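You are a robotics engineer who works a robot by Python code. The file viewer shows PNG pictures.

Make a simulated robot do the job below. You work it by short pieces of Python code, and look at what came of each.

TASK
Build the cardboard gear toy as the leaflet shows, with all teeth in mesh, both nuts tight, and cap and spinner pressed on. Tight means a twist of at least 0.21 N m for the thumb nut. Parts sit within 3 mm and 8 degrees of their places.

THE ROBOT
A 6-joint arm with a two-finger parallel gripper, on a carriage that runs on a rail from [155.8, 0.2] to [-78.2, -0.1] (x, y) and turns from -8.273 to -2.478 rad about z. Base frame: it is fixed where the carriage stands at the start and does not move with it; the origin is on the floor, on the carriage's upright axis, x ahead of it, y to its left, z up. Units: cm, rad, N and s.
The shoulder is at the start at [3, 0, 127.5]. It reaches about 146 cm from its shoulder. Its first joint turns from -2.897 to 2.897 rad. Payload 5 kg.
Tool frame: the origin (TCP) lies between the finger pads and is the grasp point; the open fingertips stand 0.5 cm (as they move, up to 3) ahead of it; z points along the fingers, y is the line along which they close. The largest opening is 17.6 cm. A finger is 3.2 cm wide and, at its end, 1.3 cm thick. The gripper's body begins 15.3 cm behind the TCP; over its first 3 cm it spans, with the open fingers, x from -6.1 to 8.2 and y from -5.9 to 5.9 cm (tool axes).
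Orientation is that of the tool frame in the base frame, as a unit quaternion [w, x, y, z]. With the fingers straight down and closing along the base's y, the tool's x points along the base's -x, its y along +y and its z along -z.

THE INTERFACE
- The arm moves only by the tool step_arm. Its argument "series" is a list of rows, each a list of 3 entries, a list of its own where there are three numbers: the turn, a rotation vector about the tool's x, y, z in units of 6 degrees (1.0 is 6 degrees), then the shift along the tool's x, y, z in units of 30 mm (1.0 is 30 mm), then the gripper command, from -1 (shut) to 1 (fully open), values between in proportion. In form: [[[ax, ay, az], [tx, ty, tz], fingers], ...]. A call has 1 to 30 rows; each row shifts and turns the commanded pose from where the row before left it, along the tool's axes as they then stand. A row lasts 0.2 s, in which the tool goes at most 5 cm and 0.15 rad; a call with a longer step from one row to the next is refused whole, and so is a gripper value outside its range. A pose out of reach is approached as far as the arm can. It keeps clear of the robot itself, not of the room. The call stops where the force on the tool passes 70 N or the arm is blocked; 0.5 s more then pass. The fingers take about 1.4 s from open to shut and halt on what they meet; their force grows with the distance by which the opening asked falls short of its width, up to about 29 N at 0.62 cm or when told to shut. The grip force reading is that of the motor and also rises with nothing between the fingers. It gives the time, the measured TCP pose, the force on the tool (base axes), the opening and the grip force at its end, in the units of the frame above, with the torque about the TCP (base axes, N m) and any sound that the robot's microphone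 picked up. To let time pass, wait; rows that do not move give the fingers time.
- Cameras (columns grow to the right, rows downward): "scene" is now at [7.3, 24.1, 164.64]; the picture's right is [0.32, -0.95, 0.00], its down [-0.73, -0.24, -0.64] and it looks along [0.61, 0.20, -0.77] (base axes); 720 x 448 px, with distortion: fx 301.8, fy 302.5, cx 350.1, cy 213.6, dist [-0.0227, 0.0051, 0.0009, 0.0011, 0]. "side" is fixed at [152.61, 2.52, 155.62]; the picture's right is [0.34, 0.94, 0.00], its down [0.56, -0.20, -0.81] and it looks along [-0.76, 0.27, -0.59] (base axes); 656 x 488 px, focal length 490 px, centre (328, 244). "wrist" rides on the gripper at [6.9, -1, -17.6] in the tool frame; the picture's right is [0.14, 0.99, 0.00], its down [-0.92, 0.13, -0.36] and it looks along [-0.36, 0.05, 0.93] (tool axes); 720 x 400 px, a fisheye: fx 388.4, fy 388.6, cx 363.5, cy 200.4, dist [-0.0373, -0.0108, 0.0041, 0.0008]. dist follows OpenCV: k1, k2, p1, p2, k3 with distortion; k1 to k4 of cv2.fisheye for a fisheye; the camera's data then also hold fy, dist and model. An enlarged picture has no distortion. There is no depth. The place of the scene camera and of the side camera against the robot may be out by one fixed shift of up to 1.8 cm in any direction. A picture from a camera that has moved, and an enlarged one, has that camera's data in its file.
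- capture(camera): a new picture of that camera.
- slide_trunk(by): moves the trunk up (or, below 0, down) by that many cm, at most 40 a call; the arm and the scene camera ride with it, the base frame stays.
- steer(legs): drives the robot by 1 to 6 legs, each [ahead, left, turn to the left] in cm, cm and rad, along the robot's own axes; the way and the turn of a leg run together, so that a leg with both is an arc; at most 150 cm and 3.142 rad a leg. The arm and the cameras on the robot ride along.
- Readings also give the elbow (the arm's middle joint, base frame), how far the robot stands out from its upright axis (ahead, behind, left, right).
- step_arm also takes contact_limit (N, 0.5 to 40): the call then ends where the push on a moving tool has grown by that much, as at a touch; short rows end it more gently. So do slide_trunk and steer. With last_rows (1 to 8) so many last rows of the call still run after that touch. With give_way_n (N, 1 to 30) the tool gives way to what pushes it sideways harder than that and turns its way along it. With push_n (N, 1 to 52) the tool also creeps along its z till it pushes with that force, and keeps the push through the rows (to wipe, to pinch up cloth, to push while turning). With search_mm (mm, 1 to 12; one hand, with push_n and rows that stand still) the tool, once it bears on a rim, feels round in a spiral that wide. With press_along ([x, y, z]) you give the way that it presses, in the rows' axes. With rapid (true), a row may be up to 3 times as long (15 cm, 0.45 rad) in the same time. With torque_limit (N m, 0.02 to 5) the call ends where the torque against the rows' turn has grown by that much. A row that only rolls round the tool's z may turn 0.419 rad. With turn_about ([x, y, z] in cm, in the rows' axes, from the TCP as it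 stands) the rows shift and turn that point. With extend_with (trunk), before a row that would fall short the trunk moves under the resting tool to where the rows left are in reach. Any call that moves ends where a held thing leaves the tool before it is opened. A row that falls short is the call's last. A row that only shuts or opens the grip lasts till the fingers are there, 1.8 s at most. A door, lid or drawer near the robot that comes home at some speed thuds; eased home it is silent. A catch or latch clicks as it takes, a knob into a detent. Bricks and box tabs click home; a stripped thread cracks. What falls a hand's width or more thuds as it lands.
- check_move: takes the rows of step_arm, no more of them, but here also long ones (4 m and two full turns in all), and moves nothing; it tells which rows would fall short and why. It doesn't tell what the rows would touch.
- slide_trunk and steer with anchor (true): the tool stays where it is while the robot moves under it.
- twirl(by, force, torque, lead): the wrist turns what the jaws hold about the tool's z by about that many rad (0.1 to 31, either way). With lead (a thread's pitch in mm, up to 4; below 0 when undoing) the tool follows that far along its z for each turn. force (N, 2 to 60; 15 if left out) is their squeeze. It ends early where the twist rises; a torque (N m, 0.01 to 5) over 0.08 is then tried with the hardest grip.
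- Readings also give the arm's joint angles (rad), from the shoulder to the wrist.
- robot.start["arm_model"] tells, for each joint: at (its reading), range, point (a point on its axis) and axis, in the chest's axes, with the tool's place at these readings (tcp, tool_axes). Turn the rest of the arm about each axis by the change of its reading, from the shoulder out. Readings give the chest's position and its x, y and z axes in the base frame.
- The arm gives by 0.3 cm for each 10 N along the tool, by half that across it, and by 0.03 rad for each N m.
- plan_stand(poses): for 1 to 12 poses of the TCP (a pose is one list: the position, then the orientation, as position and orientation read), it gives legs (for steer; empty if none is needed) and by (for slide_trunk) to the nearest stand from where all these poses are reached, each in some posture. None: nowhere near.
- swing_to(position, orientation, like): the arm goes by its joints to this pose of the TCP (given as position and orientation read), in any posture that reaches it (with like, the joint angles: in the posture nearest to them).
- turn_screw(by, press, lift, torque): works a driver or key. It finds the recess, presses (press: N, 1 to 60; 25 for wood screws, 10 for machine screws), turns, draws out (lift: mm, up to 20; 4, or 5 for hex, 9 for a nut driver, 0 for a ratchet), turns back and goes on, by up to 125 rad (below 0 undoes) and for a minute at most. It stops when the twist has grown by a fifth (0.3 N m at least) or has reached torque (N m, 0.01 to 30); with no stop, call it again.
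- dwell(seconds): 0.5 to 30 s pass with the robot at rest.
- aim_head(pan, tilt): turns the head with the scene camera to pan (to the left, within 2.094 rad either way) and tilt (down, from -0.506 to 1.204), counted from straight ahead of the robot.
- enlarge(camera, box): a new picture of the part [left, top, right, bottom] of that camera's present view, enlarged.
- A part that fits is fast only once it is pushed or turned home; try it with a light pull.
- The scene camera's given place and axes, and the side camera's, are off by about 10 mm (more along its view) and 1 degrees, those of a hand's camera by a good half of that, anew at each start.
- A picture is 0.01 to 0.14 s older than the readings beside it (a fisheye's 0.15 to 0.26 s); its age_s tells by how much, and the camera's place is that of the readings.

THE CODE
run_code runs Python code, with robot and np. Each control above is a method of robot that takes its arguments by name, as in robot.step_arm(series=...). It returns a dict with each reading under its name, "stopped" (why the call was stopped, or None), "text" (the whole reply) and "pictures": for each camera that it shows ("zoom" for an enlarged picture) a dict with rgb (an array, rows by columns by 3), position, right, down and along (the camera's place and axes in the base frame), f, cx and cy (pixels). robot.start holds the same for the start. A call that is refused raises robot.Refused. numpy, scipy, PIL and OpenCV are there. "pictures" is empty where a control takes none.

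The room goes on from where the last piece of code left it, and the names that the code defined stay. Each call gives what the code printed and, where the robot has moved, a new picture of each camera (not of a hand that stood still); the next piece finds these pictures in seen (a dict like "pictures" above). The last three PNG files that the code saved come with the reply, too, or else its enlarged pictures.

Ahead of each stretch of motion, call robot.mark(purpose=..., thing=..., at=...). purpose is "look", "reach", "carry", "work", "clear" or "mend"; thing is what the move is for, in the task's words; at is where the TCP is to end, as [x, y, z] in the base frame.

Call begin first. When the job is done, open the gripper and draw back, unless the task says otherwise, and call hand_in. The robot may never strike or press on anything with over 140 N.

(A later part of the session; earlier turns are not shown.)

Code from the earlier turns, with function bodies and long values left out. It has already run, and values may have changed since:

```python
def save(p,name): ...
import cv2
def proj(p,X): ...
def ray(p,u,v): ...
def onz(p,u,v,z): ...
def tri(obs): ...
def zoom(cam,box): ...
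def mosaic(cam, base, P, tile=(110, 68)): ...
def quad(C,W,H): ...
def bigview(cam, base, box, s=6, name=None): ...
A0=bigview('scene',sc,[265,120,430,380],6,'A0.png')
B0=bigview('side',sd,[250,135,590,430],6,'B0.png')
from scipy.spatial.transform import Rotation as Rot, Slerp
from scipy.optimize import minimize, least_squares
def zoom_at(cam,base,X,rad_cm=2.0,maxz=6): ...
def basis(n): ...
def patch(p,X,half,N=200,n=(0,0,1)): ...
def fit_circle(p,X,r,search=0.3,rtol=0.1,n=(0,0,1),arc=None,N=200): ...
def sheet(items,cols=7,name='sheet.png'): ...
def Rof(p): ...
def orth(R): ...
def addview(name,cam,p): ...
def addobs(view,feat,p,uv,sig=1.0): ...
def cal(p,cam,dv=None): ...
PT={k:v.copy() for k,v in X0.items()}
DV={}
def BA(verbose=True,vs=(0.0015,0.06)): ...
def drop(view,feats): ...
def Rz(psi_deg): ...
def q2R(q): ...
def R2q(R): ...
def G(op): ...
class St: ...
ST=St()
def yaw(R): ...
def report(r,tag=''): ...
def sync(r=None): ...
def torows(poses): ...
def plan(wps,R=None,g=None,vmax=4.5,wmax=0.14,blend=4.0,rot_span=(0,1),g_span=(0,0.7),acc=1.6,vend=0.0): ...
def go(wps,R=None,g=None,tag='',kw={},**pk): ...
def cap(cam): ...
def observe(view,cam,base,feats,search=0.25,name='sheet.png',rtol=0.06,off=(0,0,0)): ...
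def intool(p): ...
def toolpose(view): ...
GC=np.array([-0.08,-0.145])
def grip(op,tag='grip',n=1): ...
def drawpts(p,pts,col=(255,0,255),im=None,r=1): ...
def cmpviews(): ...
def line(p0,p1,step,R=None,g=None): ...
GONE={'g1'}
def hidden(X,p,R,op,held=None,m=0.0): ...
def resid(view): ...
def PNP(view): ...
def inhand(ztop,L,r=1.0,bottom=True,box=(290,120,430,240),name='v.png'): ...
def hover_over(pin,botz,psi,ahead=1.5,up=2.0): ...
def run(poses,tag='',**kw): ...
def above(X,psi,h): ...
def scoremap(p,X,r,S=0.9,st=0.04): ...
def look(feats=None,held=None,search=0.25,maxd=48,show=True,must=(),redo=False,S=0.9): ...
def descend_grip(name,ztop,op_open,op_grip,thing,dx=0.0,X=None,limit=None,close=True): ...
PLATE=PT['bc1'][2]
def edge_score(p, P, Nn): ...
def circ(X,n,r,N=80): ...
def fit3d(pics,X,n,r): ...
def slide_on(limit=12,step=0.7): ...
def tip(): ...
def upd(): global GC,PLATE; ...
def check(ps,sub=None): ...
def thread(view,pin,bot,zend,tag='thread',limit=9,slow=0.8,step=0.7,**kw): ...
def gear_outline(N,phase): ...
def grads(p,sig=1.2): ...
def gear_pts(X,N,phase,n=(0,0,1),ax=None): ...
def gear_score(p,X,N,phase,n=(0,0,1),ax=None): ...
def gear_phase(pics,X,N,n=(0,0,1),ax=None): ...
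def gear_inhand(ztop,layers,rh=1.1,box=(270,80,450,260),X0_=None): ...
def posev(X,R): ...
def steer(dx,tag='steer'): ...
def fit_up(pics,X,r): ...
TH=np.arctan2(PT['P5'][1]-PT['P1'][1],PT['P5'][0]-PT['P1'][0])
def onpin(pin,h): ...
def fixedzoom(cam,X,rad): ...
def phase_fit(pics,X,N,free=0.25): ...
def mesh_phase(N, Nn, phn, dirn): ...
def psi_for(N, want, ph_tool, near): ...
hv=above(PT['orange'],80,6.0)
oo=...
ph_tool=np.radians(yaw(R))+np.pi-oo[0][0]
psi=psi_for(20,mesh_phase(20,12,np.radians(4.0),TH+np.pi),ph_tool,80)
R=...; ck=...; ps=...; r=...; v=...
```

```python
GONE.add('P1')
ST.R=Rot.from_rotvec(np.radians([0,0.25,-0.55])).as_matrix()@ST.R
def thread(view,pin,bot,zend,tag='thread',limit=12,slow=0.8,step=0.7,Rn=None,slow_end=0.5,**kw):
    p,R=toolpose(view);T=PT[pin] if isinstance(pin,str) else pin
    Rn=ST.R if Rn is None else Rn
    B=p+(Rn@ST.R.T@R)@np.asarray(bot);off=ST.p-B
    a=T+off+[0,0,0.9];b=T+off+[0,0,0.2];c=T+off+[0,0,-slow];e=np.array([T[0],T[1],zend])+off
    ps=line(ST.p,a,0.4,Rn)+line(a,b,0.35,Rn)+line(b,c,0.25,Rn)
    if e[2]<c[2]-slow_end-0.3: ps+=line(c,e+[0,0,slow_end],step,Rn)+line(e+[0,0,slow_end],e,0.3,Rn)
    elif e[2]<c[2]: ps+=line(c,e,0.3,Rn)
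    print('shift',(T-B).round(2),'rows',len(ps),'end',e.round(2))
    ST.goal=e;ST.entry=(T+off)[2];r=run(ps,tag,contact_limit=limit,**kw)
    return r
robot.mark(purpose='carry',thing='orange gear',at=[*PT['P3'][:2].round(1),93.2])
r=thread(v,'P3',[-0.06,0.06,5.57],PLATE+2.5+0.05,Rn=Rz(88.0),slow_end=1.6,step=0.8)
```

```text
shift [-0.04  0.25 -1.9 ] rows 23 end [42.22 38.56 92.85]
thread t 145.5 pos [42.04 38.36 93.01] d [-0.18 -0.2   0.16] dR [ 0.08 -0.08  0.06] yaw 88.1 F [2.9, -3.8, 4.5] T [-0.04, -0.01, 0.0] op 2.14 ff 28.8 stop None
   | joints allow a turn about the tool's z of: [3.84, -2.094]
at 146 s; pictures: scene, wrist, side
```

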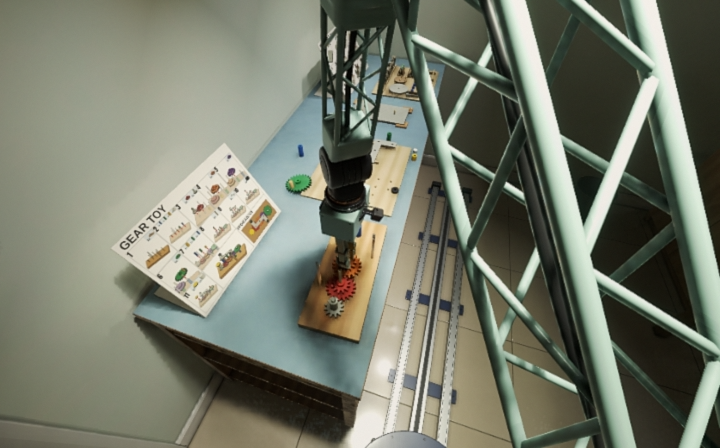

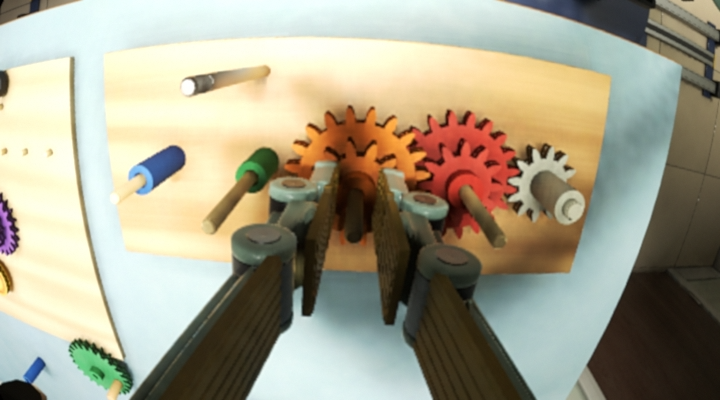

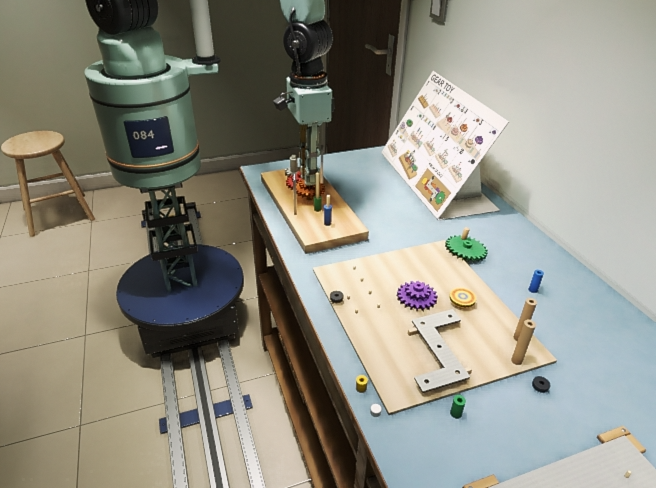

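```python
robot.mark(purpose='clear',thing='orange gear',at=[*ST.p[:2].round(1),102])
r=grip(3.5,'open')
hv=above(PT['purple'],80,6.0)
robot.mark(purpose='reach',thing='purple gear',at=[*hv[:2].round(1),88.6])
ps=plan([[ST.p[0],ST.p[1],103.5],[hv[0]-3,hv[1]-1,102.5],hv],Rz(80),G(3.8),blend=3,rot_span=(0.3,0.9),g_span=(0.3,0.8));ck=check(ps);print(ck)
if 'every row' in ck:
    r=run(ps,'to purple');v=look(must=['purple'])
    zg=cal(zoom_at('wrist',cal(ST.W,'wrist',DV[v]),PT['purple']-[0,0,2],4.0),'wrist',DV[v])
    oo=phase_fit([zg],PT['purple']-[0,0,2.42],20,0.0);print('purple',np.degrees(oo[0][0]),oo[0][1:])
    zs=fixedzoom('scene',onpin('P2',3)+[1,0,0],7);zd=fixedzoom('side',onpin('P3',3.8),6)
    PH={}
    for nm,pin,h,N in(('red12','P2',3.8,12),('or20','P3',3.8,20),('or12','P3',5.2,12)):
        o=phase_fit([zs,zd],onpin(pin,h),N);PH[nm]=o[0][0];print(nm,[(np.degrees(a[0]).round(1),a[1:]) for a in o])
    save(zs,'a.png')
    zgr=cal(zoom_at('wrist',cal(ST.W,'wrist',DV[v]),PT['green']-[0,0,1],5.0),'wrist',DV[v]);ZGR=[(v,zgr)];save(zgr,'b.png')
```

```text
open t 146.5 pos [42.02 38.34 93.01] d [-0.2  -0.22  0.16] dR [ 0.16 -0.    0.06] yaw 88.1 F [0.1, 0.6, 0.1] T [-0.02, -0.02, -0.03] op 3.47 ff 0.0 stop None
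   | mean force: [0.04, -0.49, 0.35]
   | joints allow a turn about the tool's z of: [3.84, -2.094]
every row is in reach
to purple t 150.2 pos [85.55 48.5  93.01] d [-0.24 -0.05  0.26] dR [0.19 0.31 0.34] yaw 80.3 F [0.3, 0.9, -0.2] T [-0.03, -0.05, 0.04] op 3.79 ff 0.1 stop None
   | joints allow a turn about the tool's z of: [3.84, -2.094]
W21 n 8 vs cmd [-0.16 -0.08  0.2 ] [0.05 0.44 0.24] vs read [ 0.08 -0.03 -0.06] res mm {'g2': 0.1, 's2': 0.0, 'purple': 0.0, 'n2': 0.2, 'h2': 0.0, 'h3': 0.1, 'h4': 0.0, 'h5': 0.1} GC [-0.06  0.1 ]
purple 9.076927001039138 (array([ 0.01, -0.01]), np.float64(2.42), np.float64(1.23))
red12 [(np.float64(4.1), (array([-0.1 , -0.04]), np.float64(3.77), np.float64(1.96))), (np.float64(4.1), (array([ 0.11, -0.14]), np.float64(2.33), np.float64(1.98)))]
or20 [(np.float64(10.7), (array([-0.12, -0.07]), np.float64(3.57), np.float64(2.01))), (np.float64(10.7), (array([ 0.03, -0.08]), np.float64(3.29), np.float64(2.21)))]
or12 [(np.float64(13.7), (array([-0.12, -0.07]), np.float64(3.47), np.float64(1.95))), (np.float64(13.8), (array([ 0.05, -0.1 ]), np.float64(3.39), np.float64(2.2)))]
at 150 s; pictures: scene, wrist, side, sheet.png, a.png, b.png
```

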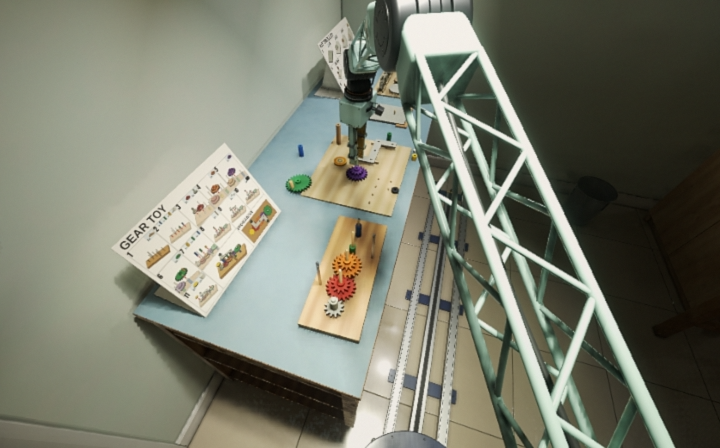

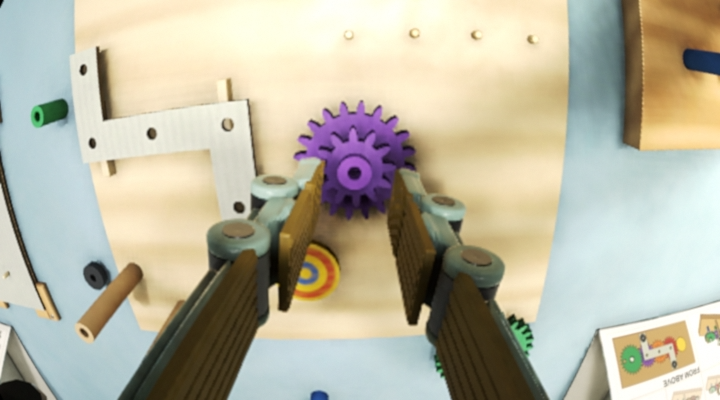

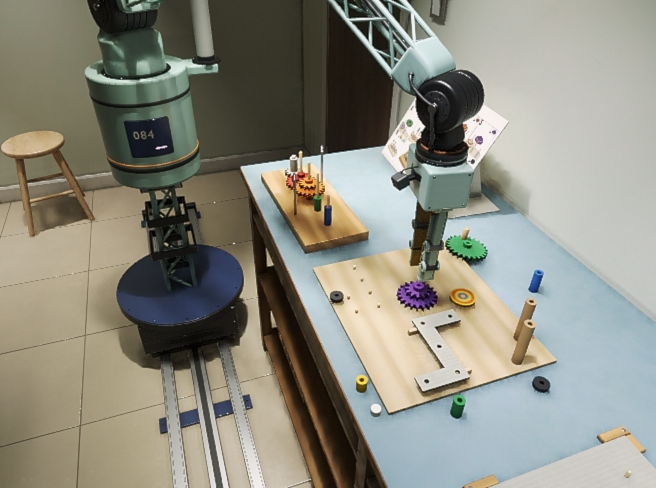

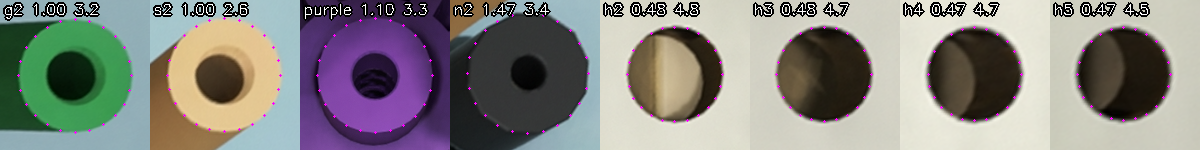

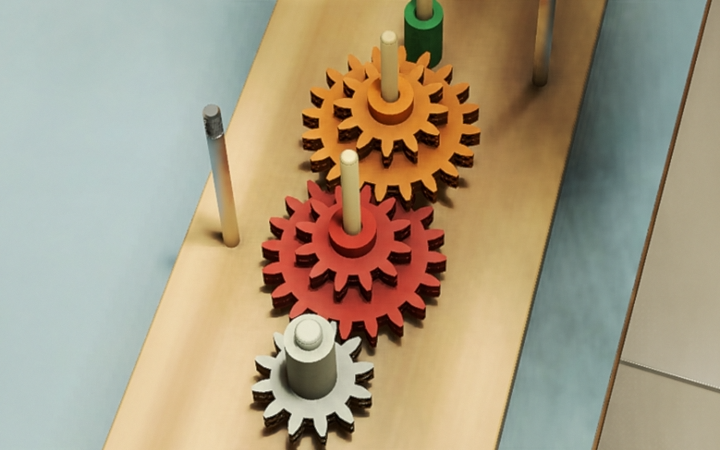

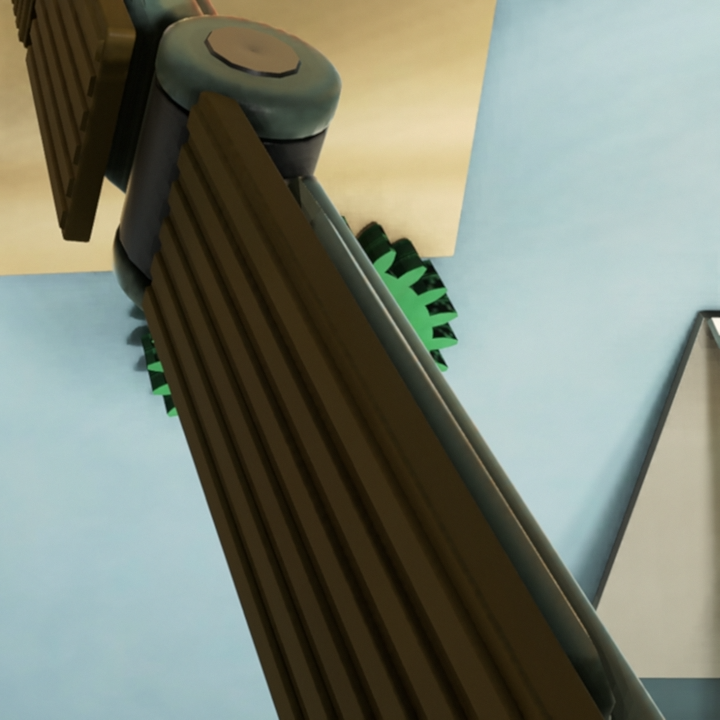

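```python
p,R=toolpose(v);ph_tool=np.radians(yaw(R))+np.pi-oo[0][0]
want=mesh_phase(20,12,PH['or12'],TH+np.pi)
psi=psi_for(20,want,ph_tool,80);print('psi',psi)
r=descend_grip('purple',1.87,3.6,0,'purple gear',limit=3)
if not r['stopped']:
    hov=hover_over('P4',5.57,psi,ahead=0,up=1.3)
    robot.mark(purpose='carry',thing='purple gear',at=[*PT['P4'][:2].round(1),94.6])
    ps=plan([[ST.p[0],ST.p[1],106.5],[hov[0],hov[1],107],hov],Rz(psi),blend=5,rot_span=(0.2,0.85));ck=check(ps);print(ck,hov)
    if 'every row' in ck:
        r=run(ps,'carry');v=look(held=(4.4,2.8,5.6));Xc,lay=gear_inhand(1.87,[(12,1.0),(20,2.4)])
        p,R=toolpose(v);print(R.T@(PT['P4']-p))
        psi=psi_for(20,want,lay[1][2],yaw(R));print('psi now',psi,yaw(R))
        ZGR=[(v,zoom_at('wrist',cal(ST.W,'wrist',DV[v]),PT['green']-[0,0,1],5.0))]
```

```text
psi 75.94596934312976
descend [ 0.17  0.1  -4.36]
down t 152.9 pos [86.08 48.67 88.7 ] d [0.12 0.02 0.31] dR [0.34 0.13 0.34] yaw 80.3 F [0.4, 0.7, -1.0] T [-0.01, 0.03, -0.02] op 3.57 ff 0.1 stop None
   | joints allow a turn about the tool's z of: [3.84, -2.094]
grip t 153.7 pos [86.1  48.68 88.7 ] d [0.14 0.03 0.31] dR [0.34 0.13 0.34] yaw 80.3 F [0.9, -1.1, -0.3] T [-0.04, 0.04, -0.02] op 2.16 ff 28.7 stop None
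   | mean force: [-0.05, -0.3, 0.19]
   | joints allow a turn about the tool's z of: [3.84, -2.094]
every row is in reach [ 48.64373086  38.60728928 102.95870157]
carry t 157.3 pos [ 48.56  38.71 102.91] d [-0.08  0.1  -0.05] dR [0.11 0.23 0.16] yaw 76.1 F [-0.2, -0.2, -0.3] T [0.0, 0.0, 0.0] op 2.16 ff 28.6 stop None
   | joints allow a turn about the tool's z of: [3.665, -2.269]
W22 n 4 vs cmd [-0.02 -0.01  0.31] [0.09 0.23 0.14] vs read [ 0.06 -0.11  0.36] res mm {'P2': 0.2, 'P3': 0.3, 'B1': 0.1, 'B2': 0.1} GC [-0.05  0.09]
hub [0.008 0.081 1.87 ] 1.101 2.3
12 centre [0.028 0.077 2.87 ] phase(tool) 0.351 1.95 1.06
20 centre [0.032 0.06  4.27 ] phase(tool) 0.299 2.66 1.16
[-0.05986448  0.05634169  7.19213387]
psi now 75.93014316347404 76.0902545907336
at 157 s; pictures: scene, wrist, side, sheet.png, v.png
```

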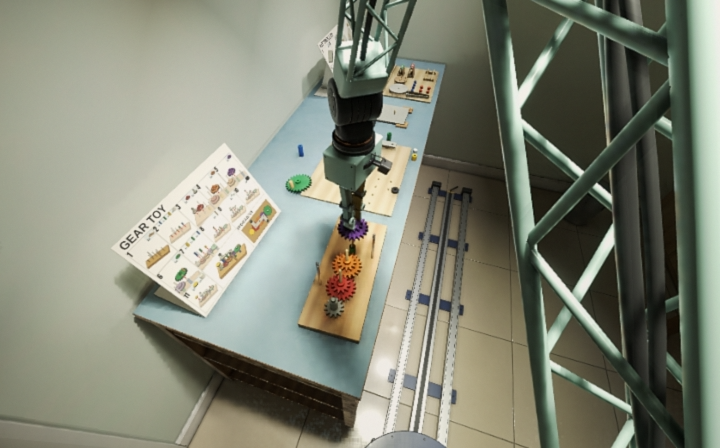

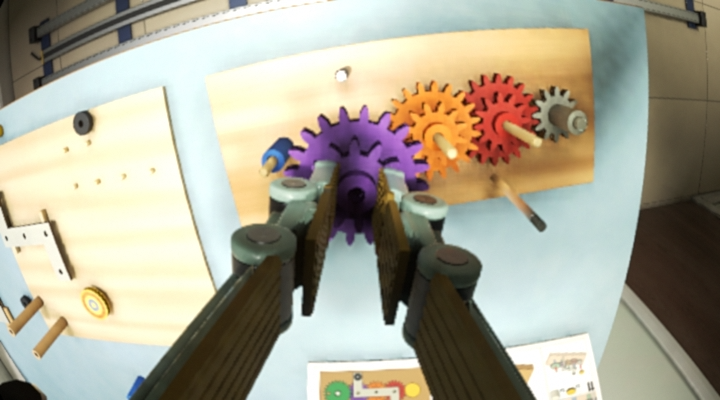

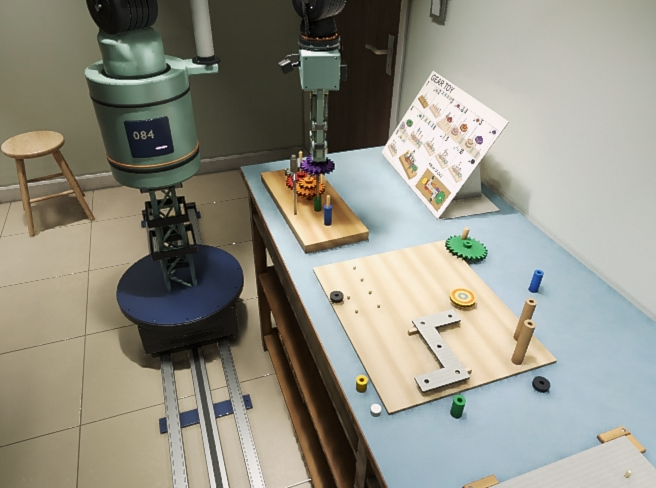

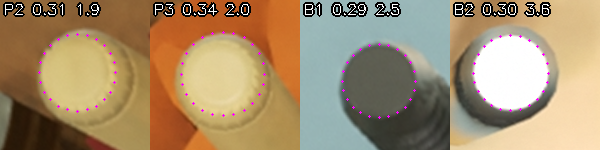

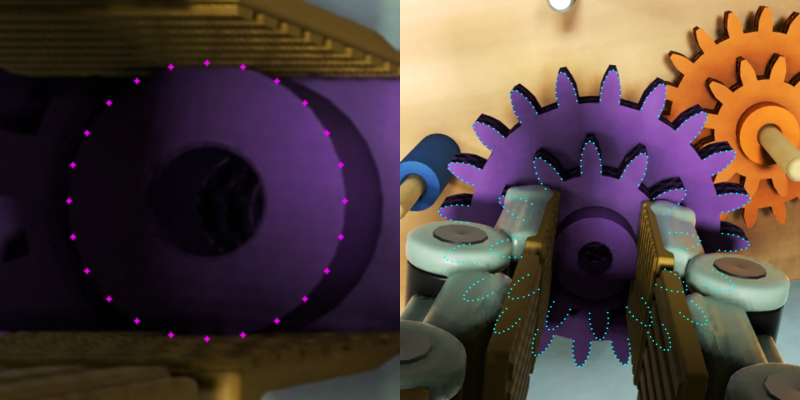

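```python
robot.mark(purpose='carry',thing='purple gear',at=[*PT['P4'][:2].round(1),94.6])
r=thread(v,'P4',[0.01,0.08,5.57],PLATE+3.9+0.08,slow_end=1.6,step=0.8)
zs=fixedzoom('scene',PT['green']-[0,0,1],6);zd=fixedzoom('side',PT['green']-[0,0,1],5.5)
A0c=cal(A0,'scene',DV['A0']);B0c=cal(B0,'side',DV['B0'])
def fit_gear3d(pics,X,n,N,dz,rh=1.1):
    def pose(x):
        n=np.array([x[3],x[4],1]);return x[:3],n/np.linalg.norm(n)
    def f(x):
        Xh,n=pose(x);P,d=circ(Xh,n,rh)
        return -np.mean([gear_score(p,Xh-n*x[6],N,x[5],n)+0.5*edge_score(p,P,d) for p in pics])
    best=None;rng=np.random.default_rng(0)
    for i in range(6):
        n0=np.array(n,float)+np.r_[rng.normal(size=2)*0.02*(i>0),0];n0/=np.linalg.norm(n0)
        ph=gear_phase(pics,X-n0*dz,N,n0)[0];y=np.r_[X,n0[0]/n0[2],n0[1]/n0[2],ph,dz]
        s=minimize(f,y,method='Nelder-Mead',options=dict(xatol=1e-3,fatol=1e-4,maxfev=1500,initial_simplex=np.vstack([y,y+np.diag([.05,.05,.05,.02,.02,.01,.08])])))
        if best is None or s.fun<best.fun:best=s
    Xh,n=pose(best.x);return Xh,n,best.x[5],best.x[6],-best.fun
gX,gn,gph,gdz,s=fit_gear3d([A0c,B0c],PT['green'],[0,0.12,1],24,0.9);print(gX,gn,np.degrees(gph),gdz,s,np.degrees(np.arccos(gn[2])),PT['knob'],PT['tc1'])
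pts=np.vstack([gear_pts(gX-gn*gdz,24,gph,gn)[0][::2],circ(gX,gn,1.1,20)[0]])
save(np.hstack([cv2.resize(drawpts(B0c,pts)[530:800,1150:1450],None,fx=2,fy=2),cv2.resize(drawpts(A0c,pts)[370:550,60:260],None,fx=3,fy=3)]),'a.png')
```

```text
shift [ 0.03  0.06 -1.62] rows 20 end [48.68 38.67 94.32]
thread t 162.3 pos [48.55 38.78 94.48] d [-0.13  0.11  0.16] dR [0.27 0.21 0.09] yaw 76.0 F [-3.9, 3.9, 1.2] T [0.08, 0.08, 0.0] op 2.16 ff 28.9 stop None
   | joints allow a turn about the tool's z of: [3.665, -2.269]
[73.7643671  68.77748748 85.00197714] [1.02308564e-04 1.10699064e-01 9.93853966e-01] 3.405739248093312 1.0263039825996392 5.176173804404428 6.355617856082633 [70.58516242 69.94452523 86.77762612] [68.62987418 65.56353868 82.96618423]
at 162 s; pictures: scene, wrist, side, a.png
```

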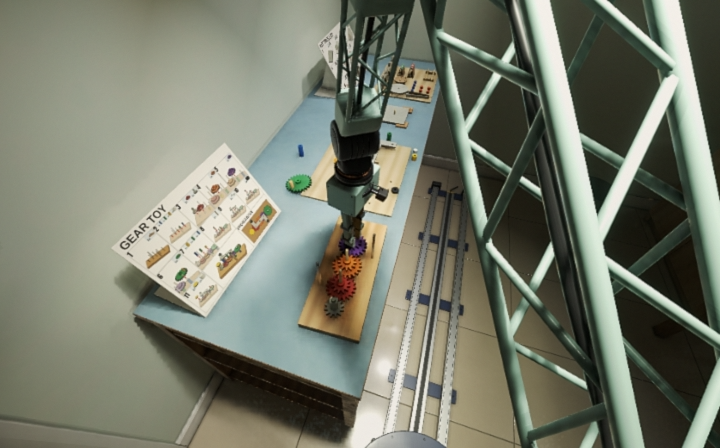

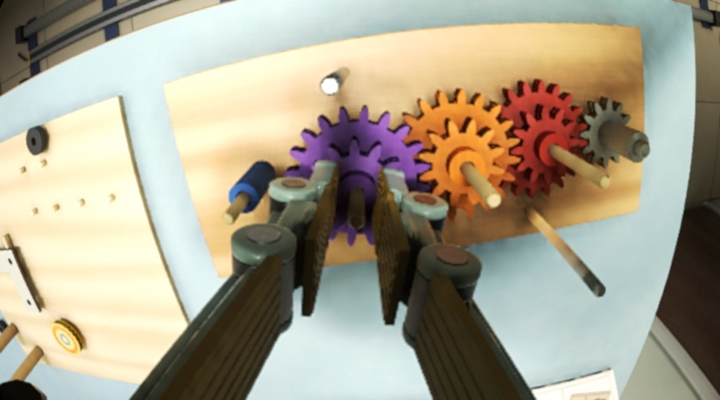

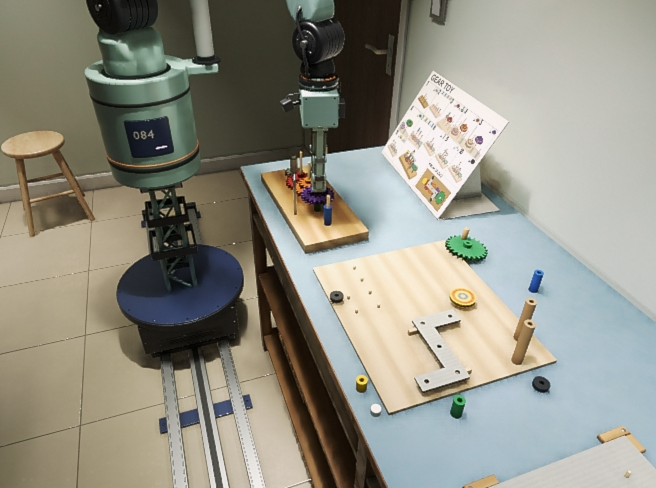

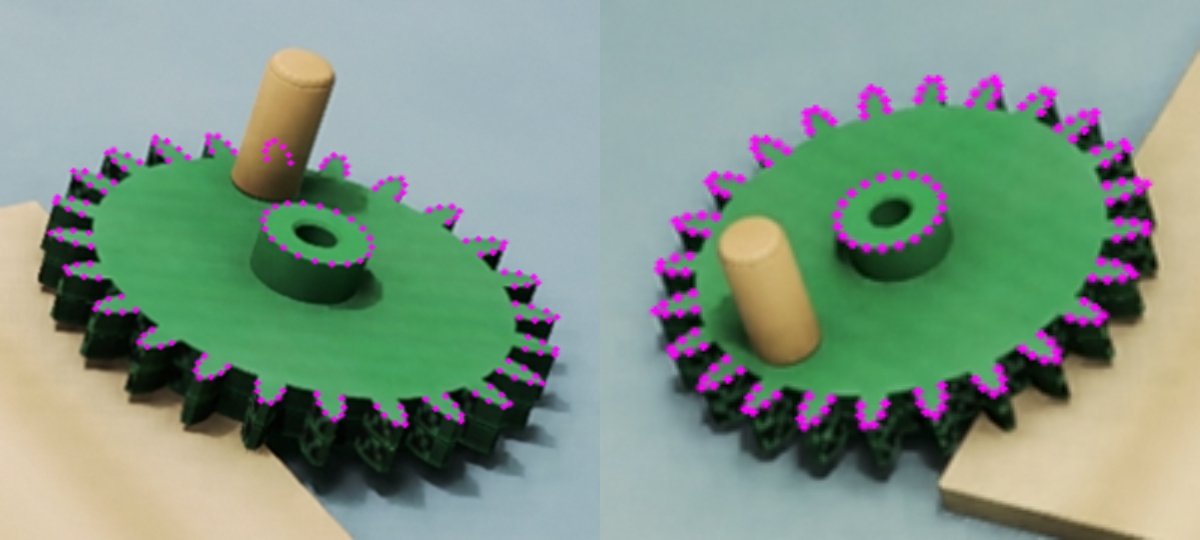

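```python
robot.mark(purpose='clear',thing='purple gear',at=[*ST.p[:2].round(1),102])
r=grip(3.5,'open')
def tiltR(n,psi):
    ax=np.cross([0,0,1.],n);a=np.arcsin(np.linalg.norm(ax))
    return Rot.from_rotvec(ax/np.linalg.norm(ax)*a).as_matrix()@Rz(psi)
Rg=tiltR(gn,160);hv=gX-Rg@np.array([GC[0],GC[1],6.5])
robot.mark(purpose='reach',thing='green gear',at=(gX+gn*1.87).round(1).tolist())
ps=plan([[ST.p[0],ST.p[1],103.5],hv+gn*9,hv],Rg,G(3.8),blend=3,rot_span=(0.17,0.95),g_span=(0.3,0.8));ck=check(ps+[(gX+gn*1.8,Rg,ST.g)]);print(len(ps),ck)
if 'every row' in ck:
    r=run(ps,'to green');v=look()
    z=zoom_at('wrist',cal(ST.W,'wrist',DV[v]),gX-gn,4.5);zg=cal(z,'wrist',DV[v])
    Xc,rr,s,vis=fit_circle(zg,gX,1.1,0.5,0.04,n=gn);print(Xc-gX,rr,s)
    ph,s,md=gear_phase([zg],Xc-gn,24,gn);print(np.degrees(ph),s,md)
    save(drawpts(zg,np.vstack([gear_pts(Xc-gn,24,ph,gn)[0],circ(Xc,gn,1.1,20)[0]])),'a.png')
    p,R=toolpose(v);print(R.T@(Xc-p),R.T@gn,R.T@(PT['knob']-p))
    zs=fixedzoom('scene',onpin('P4',5),6);zd=fixedzoom('side',onpin('P4',5),6)
    for nm,pin,h,N in(('or12','P3',5.2,12),('pu20','P4',5.2,20),('pu12','P4',6.6,12)):
        o=phase_fit([zs,zd],onpin(pin,h),N);PH[nm]=o[1][0];print(nm,[(np.degrees(a[0]).round(1),a[1:]) for a in o])
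    save(zd,'b.png')
```

```text
open t 163.5 pos [48.52 38.78 94.46] d [-0.16  0.11  0.14] dR [0.25 0.05 0.25] yaw 76.2 F [1.0, 0.4, -0.4] T [0.0, 0.01, 0.01] op 3.47 ff 0.0 stop None
   | mean force: [-0.47, 0.43, 0.06]
   | joints allow a turn about the tool's z of: [3.665, -2.269]
16 every row is in reach
to green t 167.2 pos [73.74 69.27 91.54] d [-0.1  -0.3   0.09] dR [-0.01  0.2   0.27] yaw 160.4 F [0.7, -0.1, -0.4] T [-0.03, 0.02, 0.02] op 3.74 ff 0.0 stop None
   | joints allow a turn about the tool's z of: [4.887, -0.873]
W23 n 3 vs cmd [-0.1  -0.23 -0.01] [-0.05  0.15  0.12] vs read [-0.    0.06 -0.1 ] res mm {'P4': 0.2, 'P5': 0.2, 'n1': 0.0} GC [-0.06  0.11]
[ 0.00223214 -0.0066553   0.00074106] 1.0955357142857145 2.768439292907715
3.4375 2.7394748789609396 1.4173223504003578
[-0.01055185 -0.16617388  6.46320301] [-0.00196737  0.00173356 -0.99999656] [-3.36058933 -0.02273607  4.60575772]
or12 [(np.float64(13.6), (array([-0.13, -0.08]), np.float64(4.03), np.float64(2.22))), (np.float64(13.5), (array([ 0.06, -0.12]), np.float64(3.12), np.float64(2.21)))]
pu20 [(np.float64(5.4), (array([-0.14, -0.06]), np.float64(2.79), np.float64(1.73))), (np.float64(5.8), (array([ 0.03, -0.1 ]), np.float64(3.96), np.float64(2.57)))]
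pu12 [(np.float64(26.9), (array([-0.13, -0.03]), np.float64(2.91), np.float64(1.82))), (np.float64(26.6), (array([ 0.04, -0.08]), np.float64(4.12), np.float64(2.57)))]
at 167 s; pictures: scene, wrist, side, sheet.png, a.png, b.png
```

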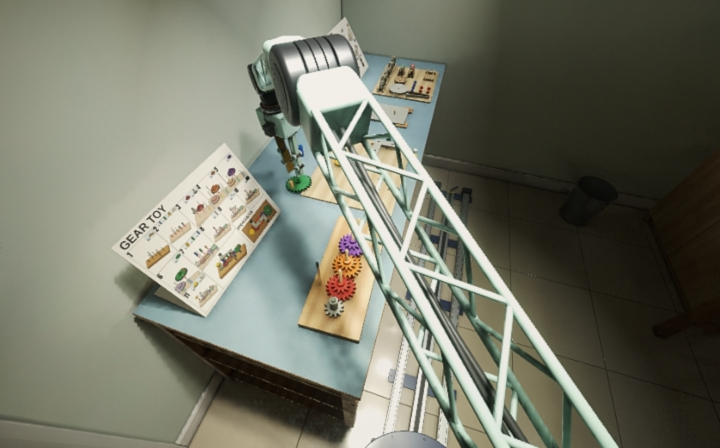

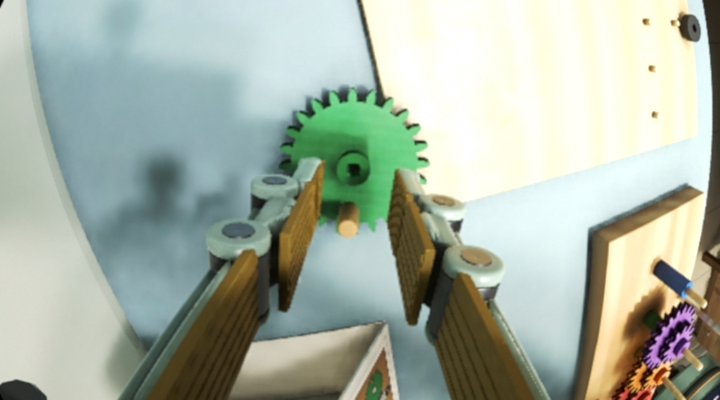

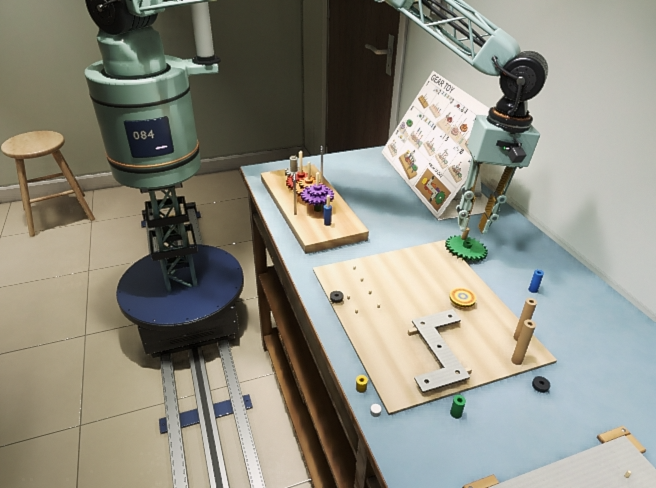

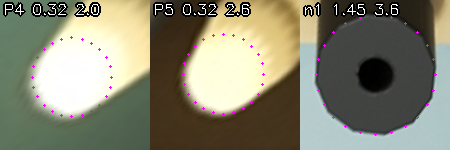

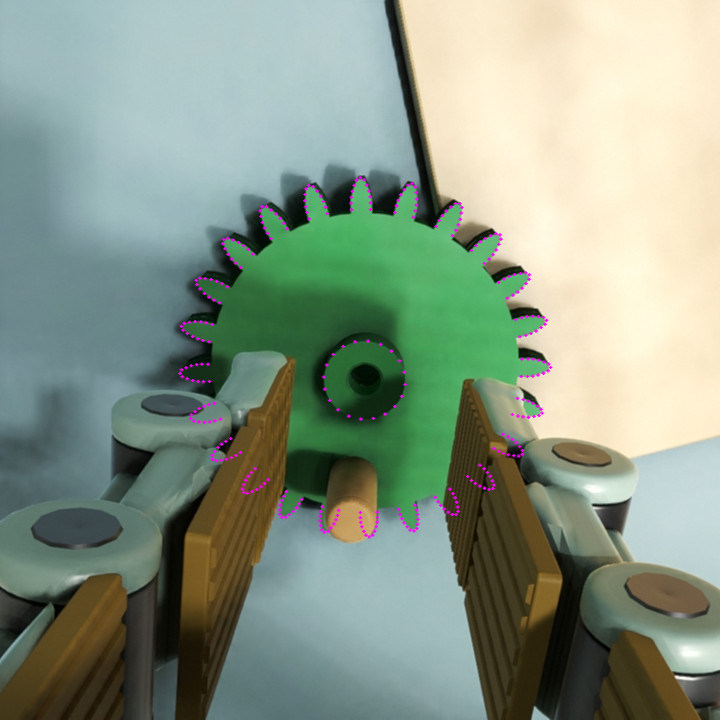

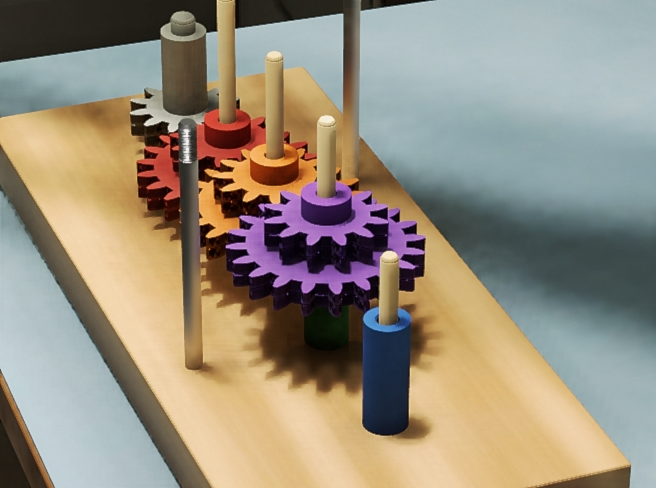

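```python
a_,b_,n_=basis(gn);dv_=R.T@(np.cos(ph)*a_+np.sin(ph)*b_);ph_tool=np.arctan2(dv_[1],dv_[0])
want=mesh_phase(24,12,np.radians(26.7),TH+np.pi);psi=psi_for(24,want,ph_tool,np.degrees(TH));print('psi',psi)
r=descend_grip('green',1.87,3.6,0,'green gear',limit=3,X=Xc)
if not r['stopped']:
    hov=hover_over('P5',4.17,psi,ahead=0,up=1.3)
    robot.mark(purpose='carry',thing='green gear',at=[*PT['P5'][:2].round(1),94.6])
    ps=plan([ST.p+gn*12,[hov[0]+1.5,hov[1]+2,104],hov],Rz(psi),blend=5,rot_span=(0.1,0.85));ck=check(ps);print(ck,hov,len(ps))
    if 'every row' in ck:
        r=run(ps,'carry');v=look(held=(5.2,2.8,4.2));Xc,lay=gear_inhand(1.87,[(24,1.0)],box=(250,60,470,280))
        p,R=toolpose(v);print(R.T@(PT['P5']-p))
        psi=psi_for(24,want,lay[0][2],yaw(R));print('psi now',psi,yaw(R))
```

```text
psi 4.617473879836666
descend [ 0.13 -0.27 -4.59]
down t 170.0 pos [73.83 69.18 86.85] d [-0.14 -0.12 -0.01] dR [0.08 0.07 0.28] yaw 160.4 F [0.1, -0.6, -0.3] T [-0.03, -0.02, -0.01] op 3.66 ff 0.2 stop None
   | joints allow a turn about the tool's z of: [4.887, -0.873]
grip t 170.7 pos [73.83 69.18 86.84] d [-0.14 -0.12 -0.02] dR [-0.01  0.2   0.27] yaw 160.4 F [0.3, 0.1, 0.2] T [0.02, 0.01, 0.01] op 2.19 ff 28.6 stop None
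   | mean force: [0.2, -0.27, -0.26]
   | joints allow a turn about the tool's z of: [4.887, -0.873]
every row is in reach [55.67412232 38.89629356 98.87202301] 29
carry t 177.0 pos [55.59 38.7  98.93] d [-0.08 -0.2   0.06] dR [-0.12  0.22 -0.03] yaw 4.6 F [0.5, 0.6, 0.1] T [0.06, 0.0, 0.0] op 2.19 ff 28.4 stop None
   | joints allow a turn about the tool's z of: [2.443, -3.491]
W24 n 2 vs cmd [-0.12 -0.13 -0.11] [-0.01  0.16 -0.01] vs read [-0.04  0.07 -0.17] res mm {'P4': 0.1, 'B2': 0.0} GC [-0.03  0.13]
hub [-0.002  0.111  1.87 ] 1.09 1.7
24 centre [0.007 0.103 2.87 ] phase(tool) 0.115 2.41 1.11
[-0.18821925  0.20525206  5.36902735]
psi now 4.522708663465892 4.612194214386981
at 177 s; pictures: scene, wrist, side, sheet.png, v.png
```

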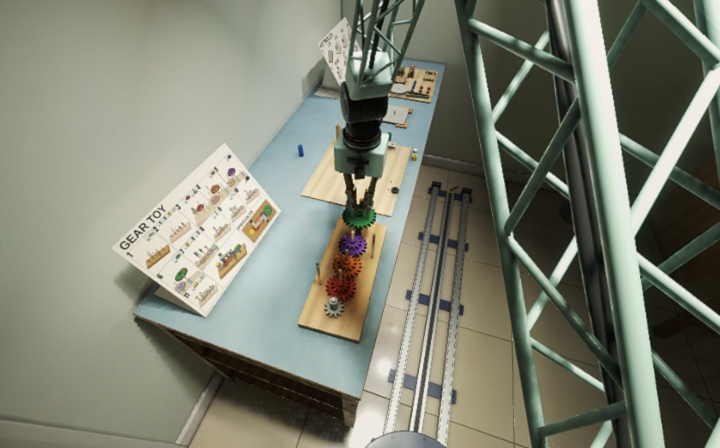

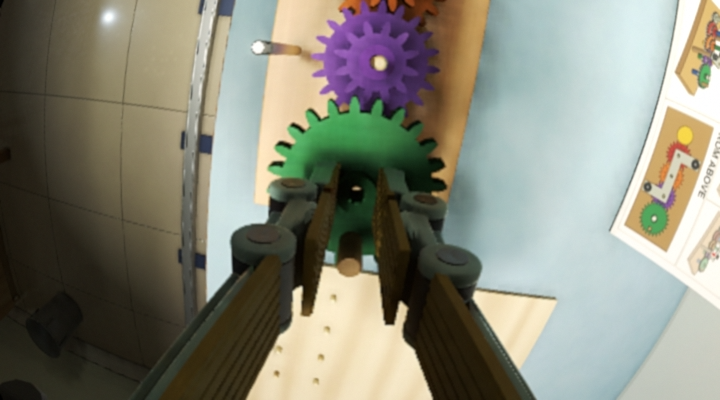

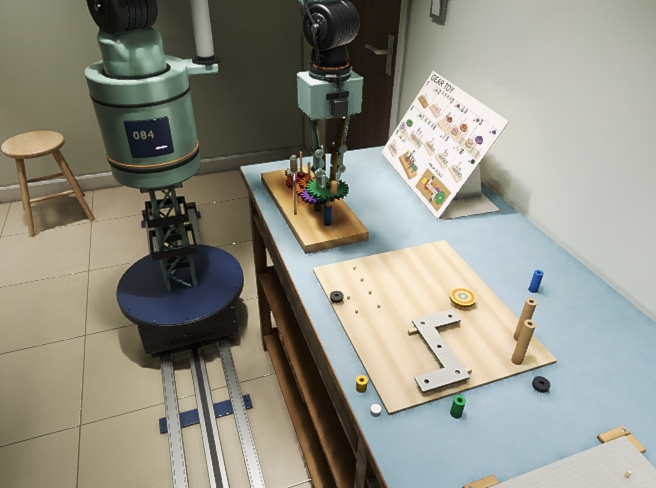

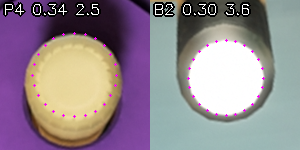

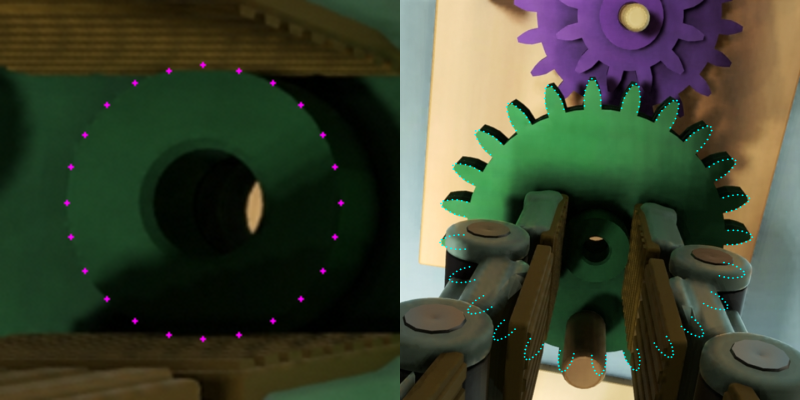

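```python
robot.mark(purpose='carry',thing='green gear',at=[*PT['P5'][:2].round(1),94.6])
r=thread(v,'P5',[0.01,0.10,4.17],PLATE+5.3+0.06,slow_end=1.6,step=0.6)
def standtest(stand,pts,psi):
    d=stand-ST.r['chest position'][0]
    ps=[(np.array(q,float)-[d,0,0],Rz(psi),ST.g) for q in pts]
    t=robot.check_move(series=torows(ps))['text'];return 'ok' if 'every row' in t else t[:90]
for s in(4,8,12,16,20,24):
    print(s,'y2',standtest(s,[[103,28.5,100],[103,28.5,85]],30),'| g2',standtest(s,[[113.1,41.7,100],[113.1,41.7,86]],30),'| b1',standtest(s,[[91,75.1,100],[91,75.1,87.5]],45))
    print('   P4',standtest(s,[[48.7,38.6,104],[48.7,38.6,95]],45),'| P3',standtest(s,[[42.3,38.3,105],[42.3,38.3,95]],45),'| P2',standtest(s,[[35.8,38,105],[35.8,38,95]],45))
```

```text
shift [ 0.19  0.12 -1.2 ] rows 14 end [55.86 39.02 94.68]
thread t 180.2 pos [55.71 38.96 94.78] d [-0.15 -0.06  0.1 ] dR [-0.13  0.34 -0.03] yaw 4.6 F [-1.7, -0.6, -0.4] T [0.03, -0.03, 0.0] op 2.19 ff 28.2 stop None
   | joints allow a turn about the tool's z of: [2.443, -3.491]
4 y2 ok | g2 would fall short: row 1, 2 (row 1: the arm is stretched; short by 2.0 cm and 0.017 rad; no | b1 would fall short: row 1, 2 (row 1: the arm is stretched; short by 0.3 cm and 0.0 rad; no c
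   P4 ok | P3 ok | P2 would fall short: row 1 (row 1: the arm would meet the robot's body; short by 1.7 cm and 0
8 y2 ok | g2 ok | b1 ok
   P4 ok | P3 ok | P2 would fall short: row 1 (row 1: the arm would meet the robot's body; short by 4.4 cm and 0
12 y2 ok | g2 ok | b1 ok
   P4 ok | P3 would fall short: row 1 (row 1: the arm would meet the robot's body; short by 2.6 cm and 0 | P2 would fall short: row 1, 2 (row 1: the arm would meet the robot's body; short by 7.3 cm an
16 y2 ok | g2 ok | b1 ok
   P4 ok | P3 would fall short: row 1 (row 1: the arm would meet the robot's body; short by 5.3 cm and 0 | P2 would fall short: row 1, 2 (row 1: the arm would meet the robot's body; short by 10.1 cm a
20 y2 ok | g2 ok | b1 ok
   P4 would fall short: row 1 (row 1: the arm would meet the robot's body; short by 2.5 cm and 0 | P3 would fall short: row 1, 2 (row 1: the arm would meet the robot's body; short by 8.3 cm an | P2 would fall short: row 1, 2 (row 1: the arm would meet the robot's body; short by 13.0 cm a
24 y2 ok | g2 ok | b1 ok
   P4 would fall short: row 1 (row 1: the arm would meet the robot's body; short by 5.3 cm and 0 | P3 would fall short: row 1, 2 (row 1: the arm would meet the robot's body; short by 11.1 cm a | P2 would fall short: row 1, 2 (row 1: the arm would meet the robot's body; short by 16.1 cm a
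at 180 s; pictures: scene, wrist, side
```

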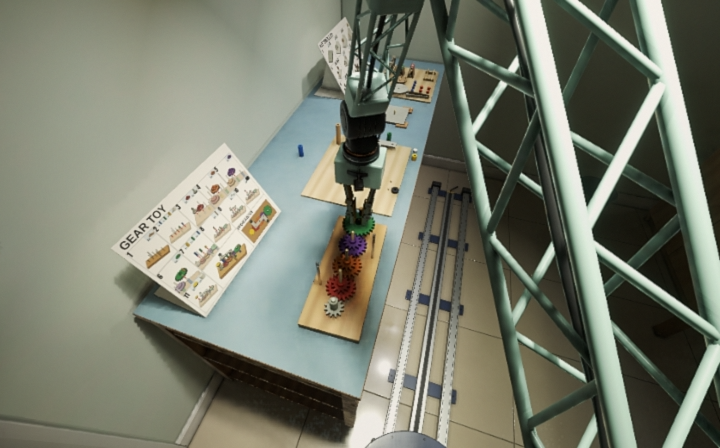

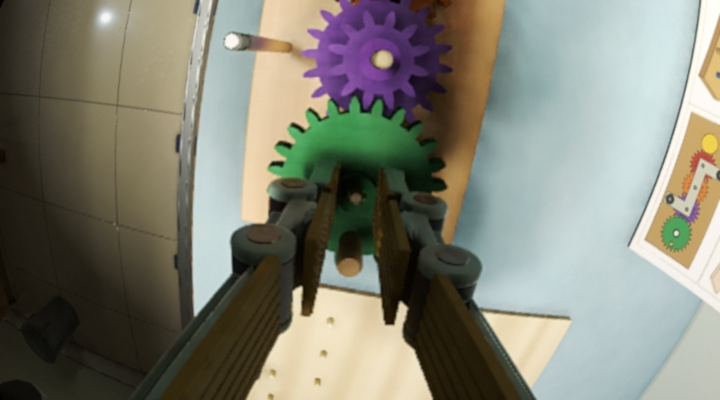

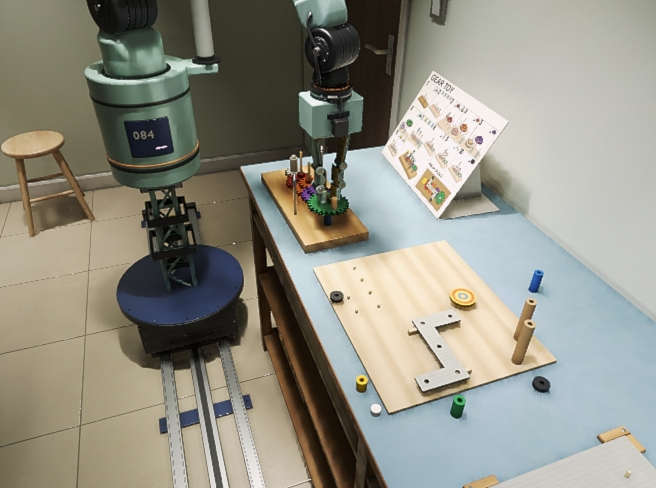

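```python
robot.mark(purpose='clear',thing='green gear',at=[*ST.p[:2].round(1),101])
r=grip(3.5,'open')
hv=above(PT['y2'],45,6.0);dx=16.3
robot.mark(purpose='reach',thing='yellow spacer',at=[*hv[:2].round(1),86.1])
h2=hv-[dx,0,0]
ps=plan([[ST.p[0],ST.p[1],102.5],[h2[0]-6,h2[1]+2,100],h2],Rz(45),G(3.8),blend=3,rot_span=(0.25,0.9),g_span=(0.3,0.8));ck=check(ps);print(ck)
if 'every row' in ck:
    r=run(ps,'to y2');r=steer(dx);v=look(must=['y2'])
    zs=fixedzoom('scene',onpin('P4',5)+[2,0,0],8);zd=fixedzoom('side',onpin('P4',5)+[4,0,0],7)
    for nm,pin,h,N in(('pu12','P4',6.6,12),('gr24','P5',6.6,24)):
        o=phase_fit([zs,zd],onpin(pin,h),N);PH[nm]=o[1][0];print(nm,[(np.degrees(a[0]).round(1),a[1:]) for a in o])
    save(zs,'a.png');save(zd,'b.png')
```

```text
open t 181.1 pos [55.76 38.99 94.79] d [-0.1  -0.03  0.11] dR [-0.12  0.22 -0.03] yaw 4.6 F [0.0, 1.4, -0.5] T [0.0, 0.0, -0.01] op 3.47 ff 0.0 stop None
   | mean force: [-0.89, -0.39, 0.05]
   | joints allow a turn about the tool's z of: [2.443, -3.491]
every row is in reach
to y2 t 184.2 pos [86.78 27.98 90.61] d [ 0.04 -0.39  0.04] dR [ 0.   -0.    0.18] yaw 45.2 F [0.6, 0.7, 0.4] T [-0.02, 0.0, -0.02] op 3.81 ff 0.1 stop None
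   | joints allow a turn about the tool's z of: [3.491, -2.443]
steer t 185.9 pos [102.79  28.14  90.61] d [ 0.07 -0.23  0.04] dR [ 0.04 -0.11  0.28] yaw 45.3 F [0.3, -0.2, 0.1] T [-0.02, 0.01, 0.0] op 3.81 ff 0.0 stop None
base [8.2, 0.24, -0.006] [8.26, 0.02, 127.45]
W25 n 6 vs cmd [ 0.06 -0.19 -0.06] [0.06 0.15 0.17] vs read [-0.01  0.03 -0.1 ] res mm {'y2': 0.0, 'g2': 0.1, 'n1': 0.0, 'spin': 0.0, 'h1': 0.1, 'h2': 0.1} GC [-0.04  0.13]
pu12 [(np.float64(26.6), (array([-0.12, -0.06]), np.float64(4.05), np.float64(2.08))), (np.float64(26.4), (array([ 0.05, -0.08]), np.float64(4.08), np.float64(2.62)))]
gr24 [(np.float64(13.6), (array([-0.08, -0.06]), np.float64(3.74), np.float64(1.99))), (np.float64(13.6), (array([ 0.08, -0.08]), np.float64(3.61), np.float64(2.03)))]
at 186 s; pictures: scene, wrist, side, sheet.png, a.png, b.png
```

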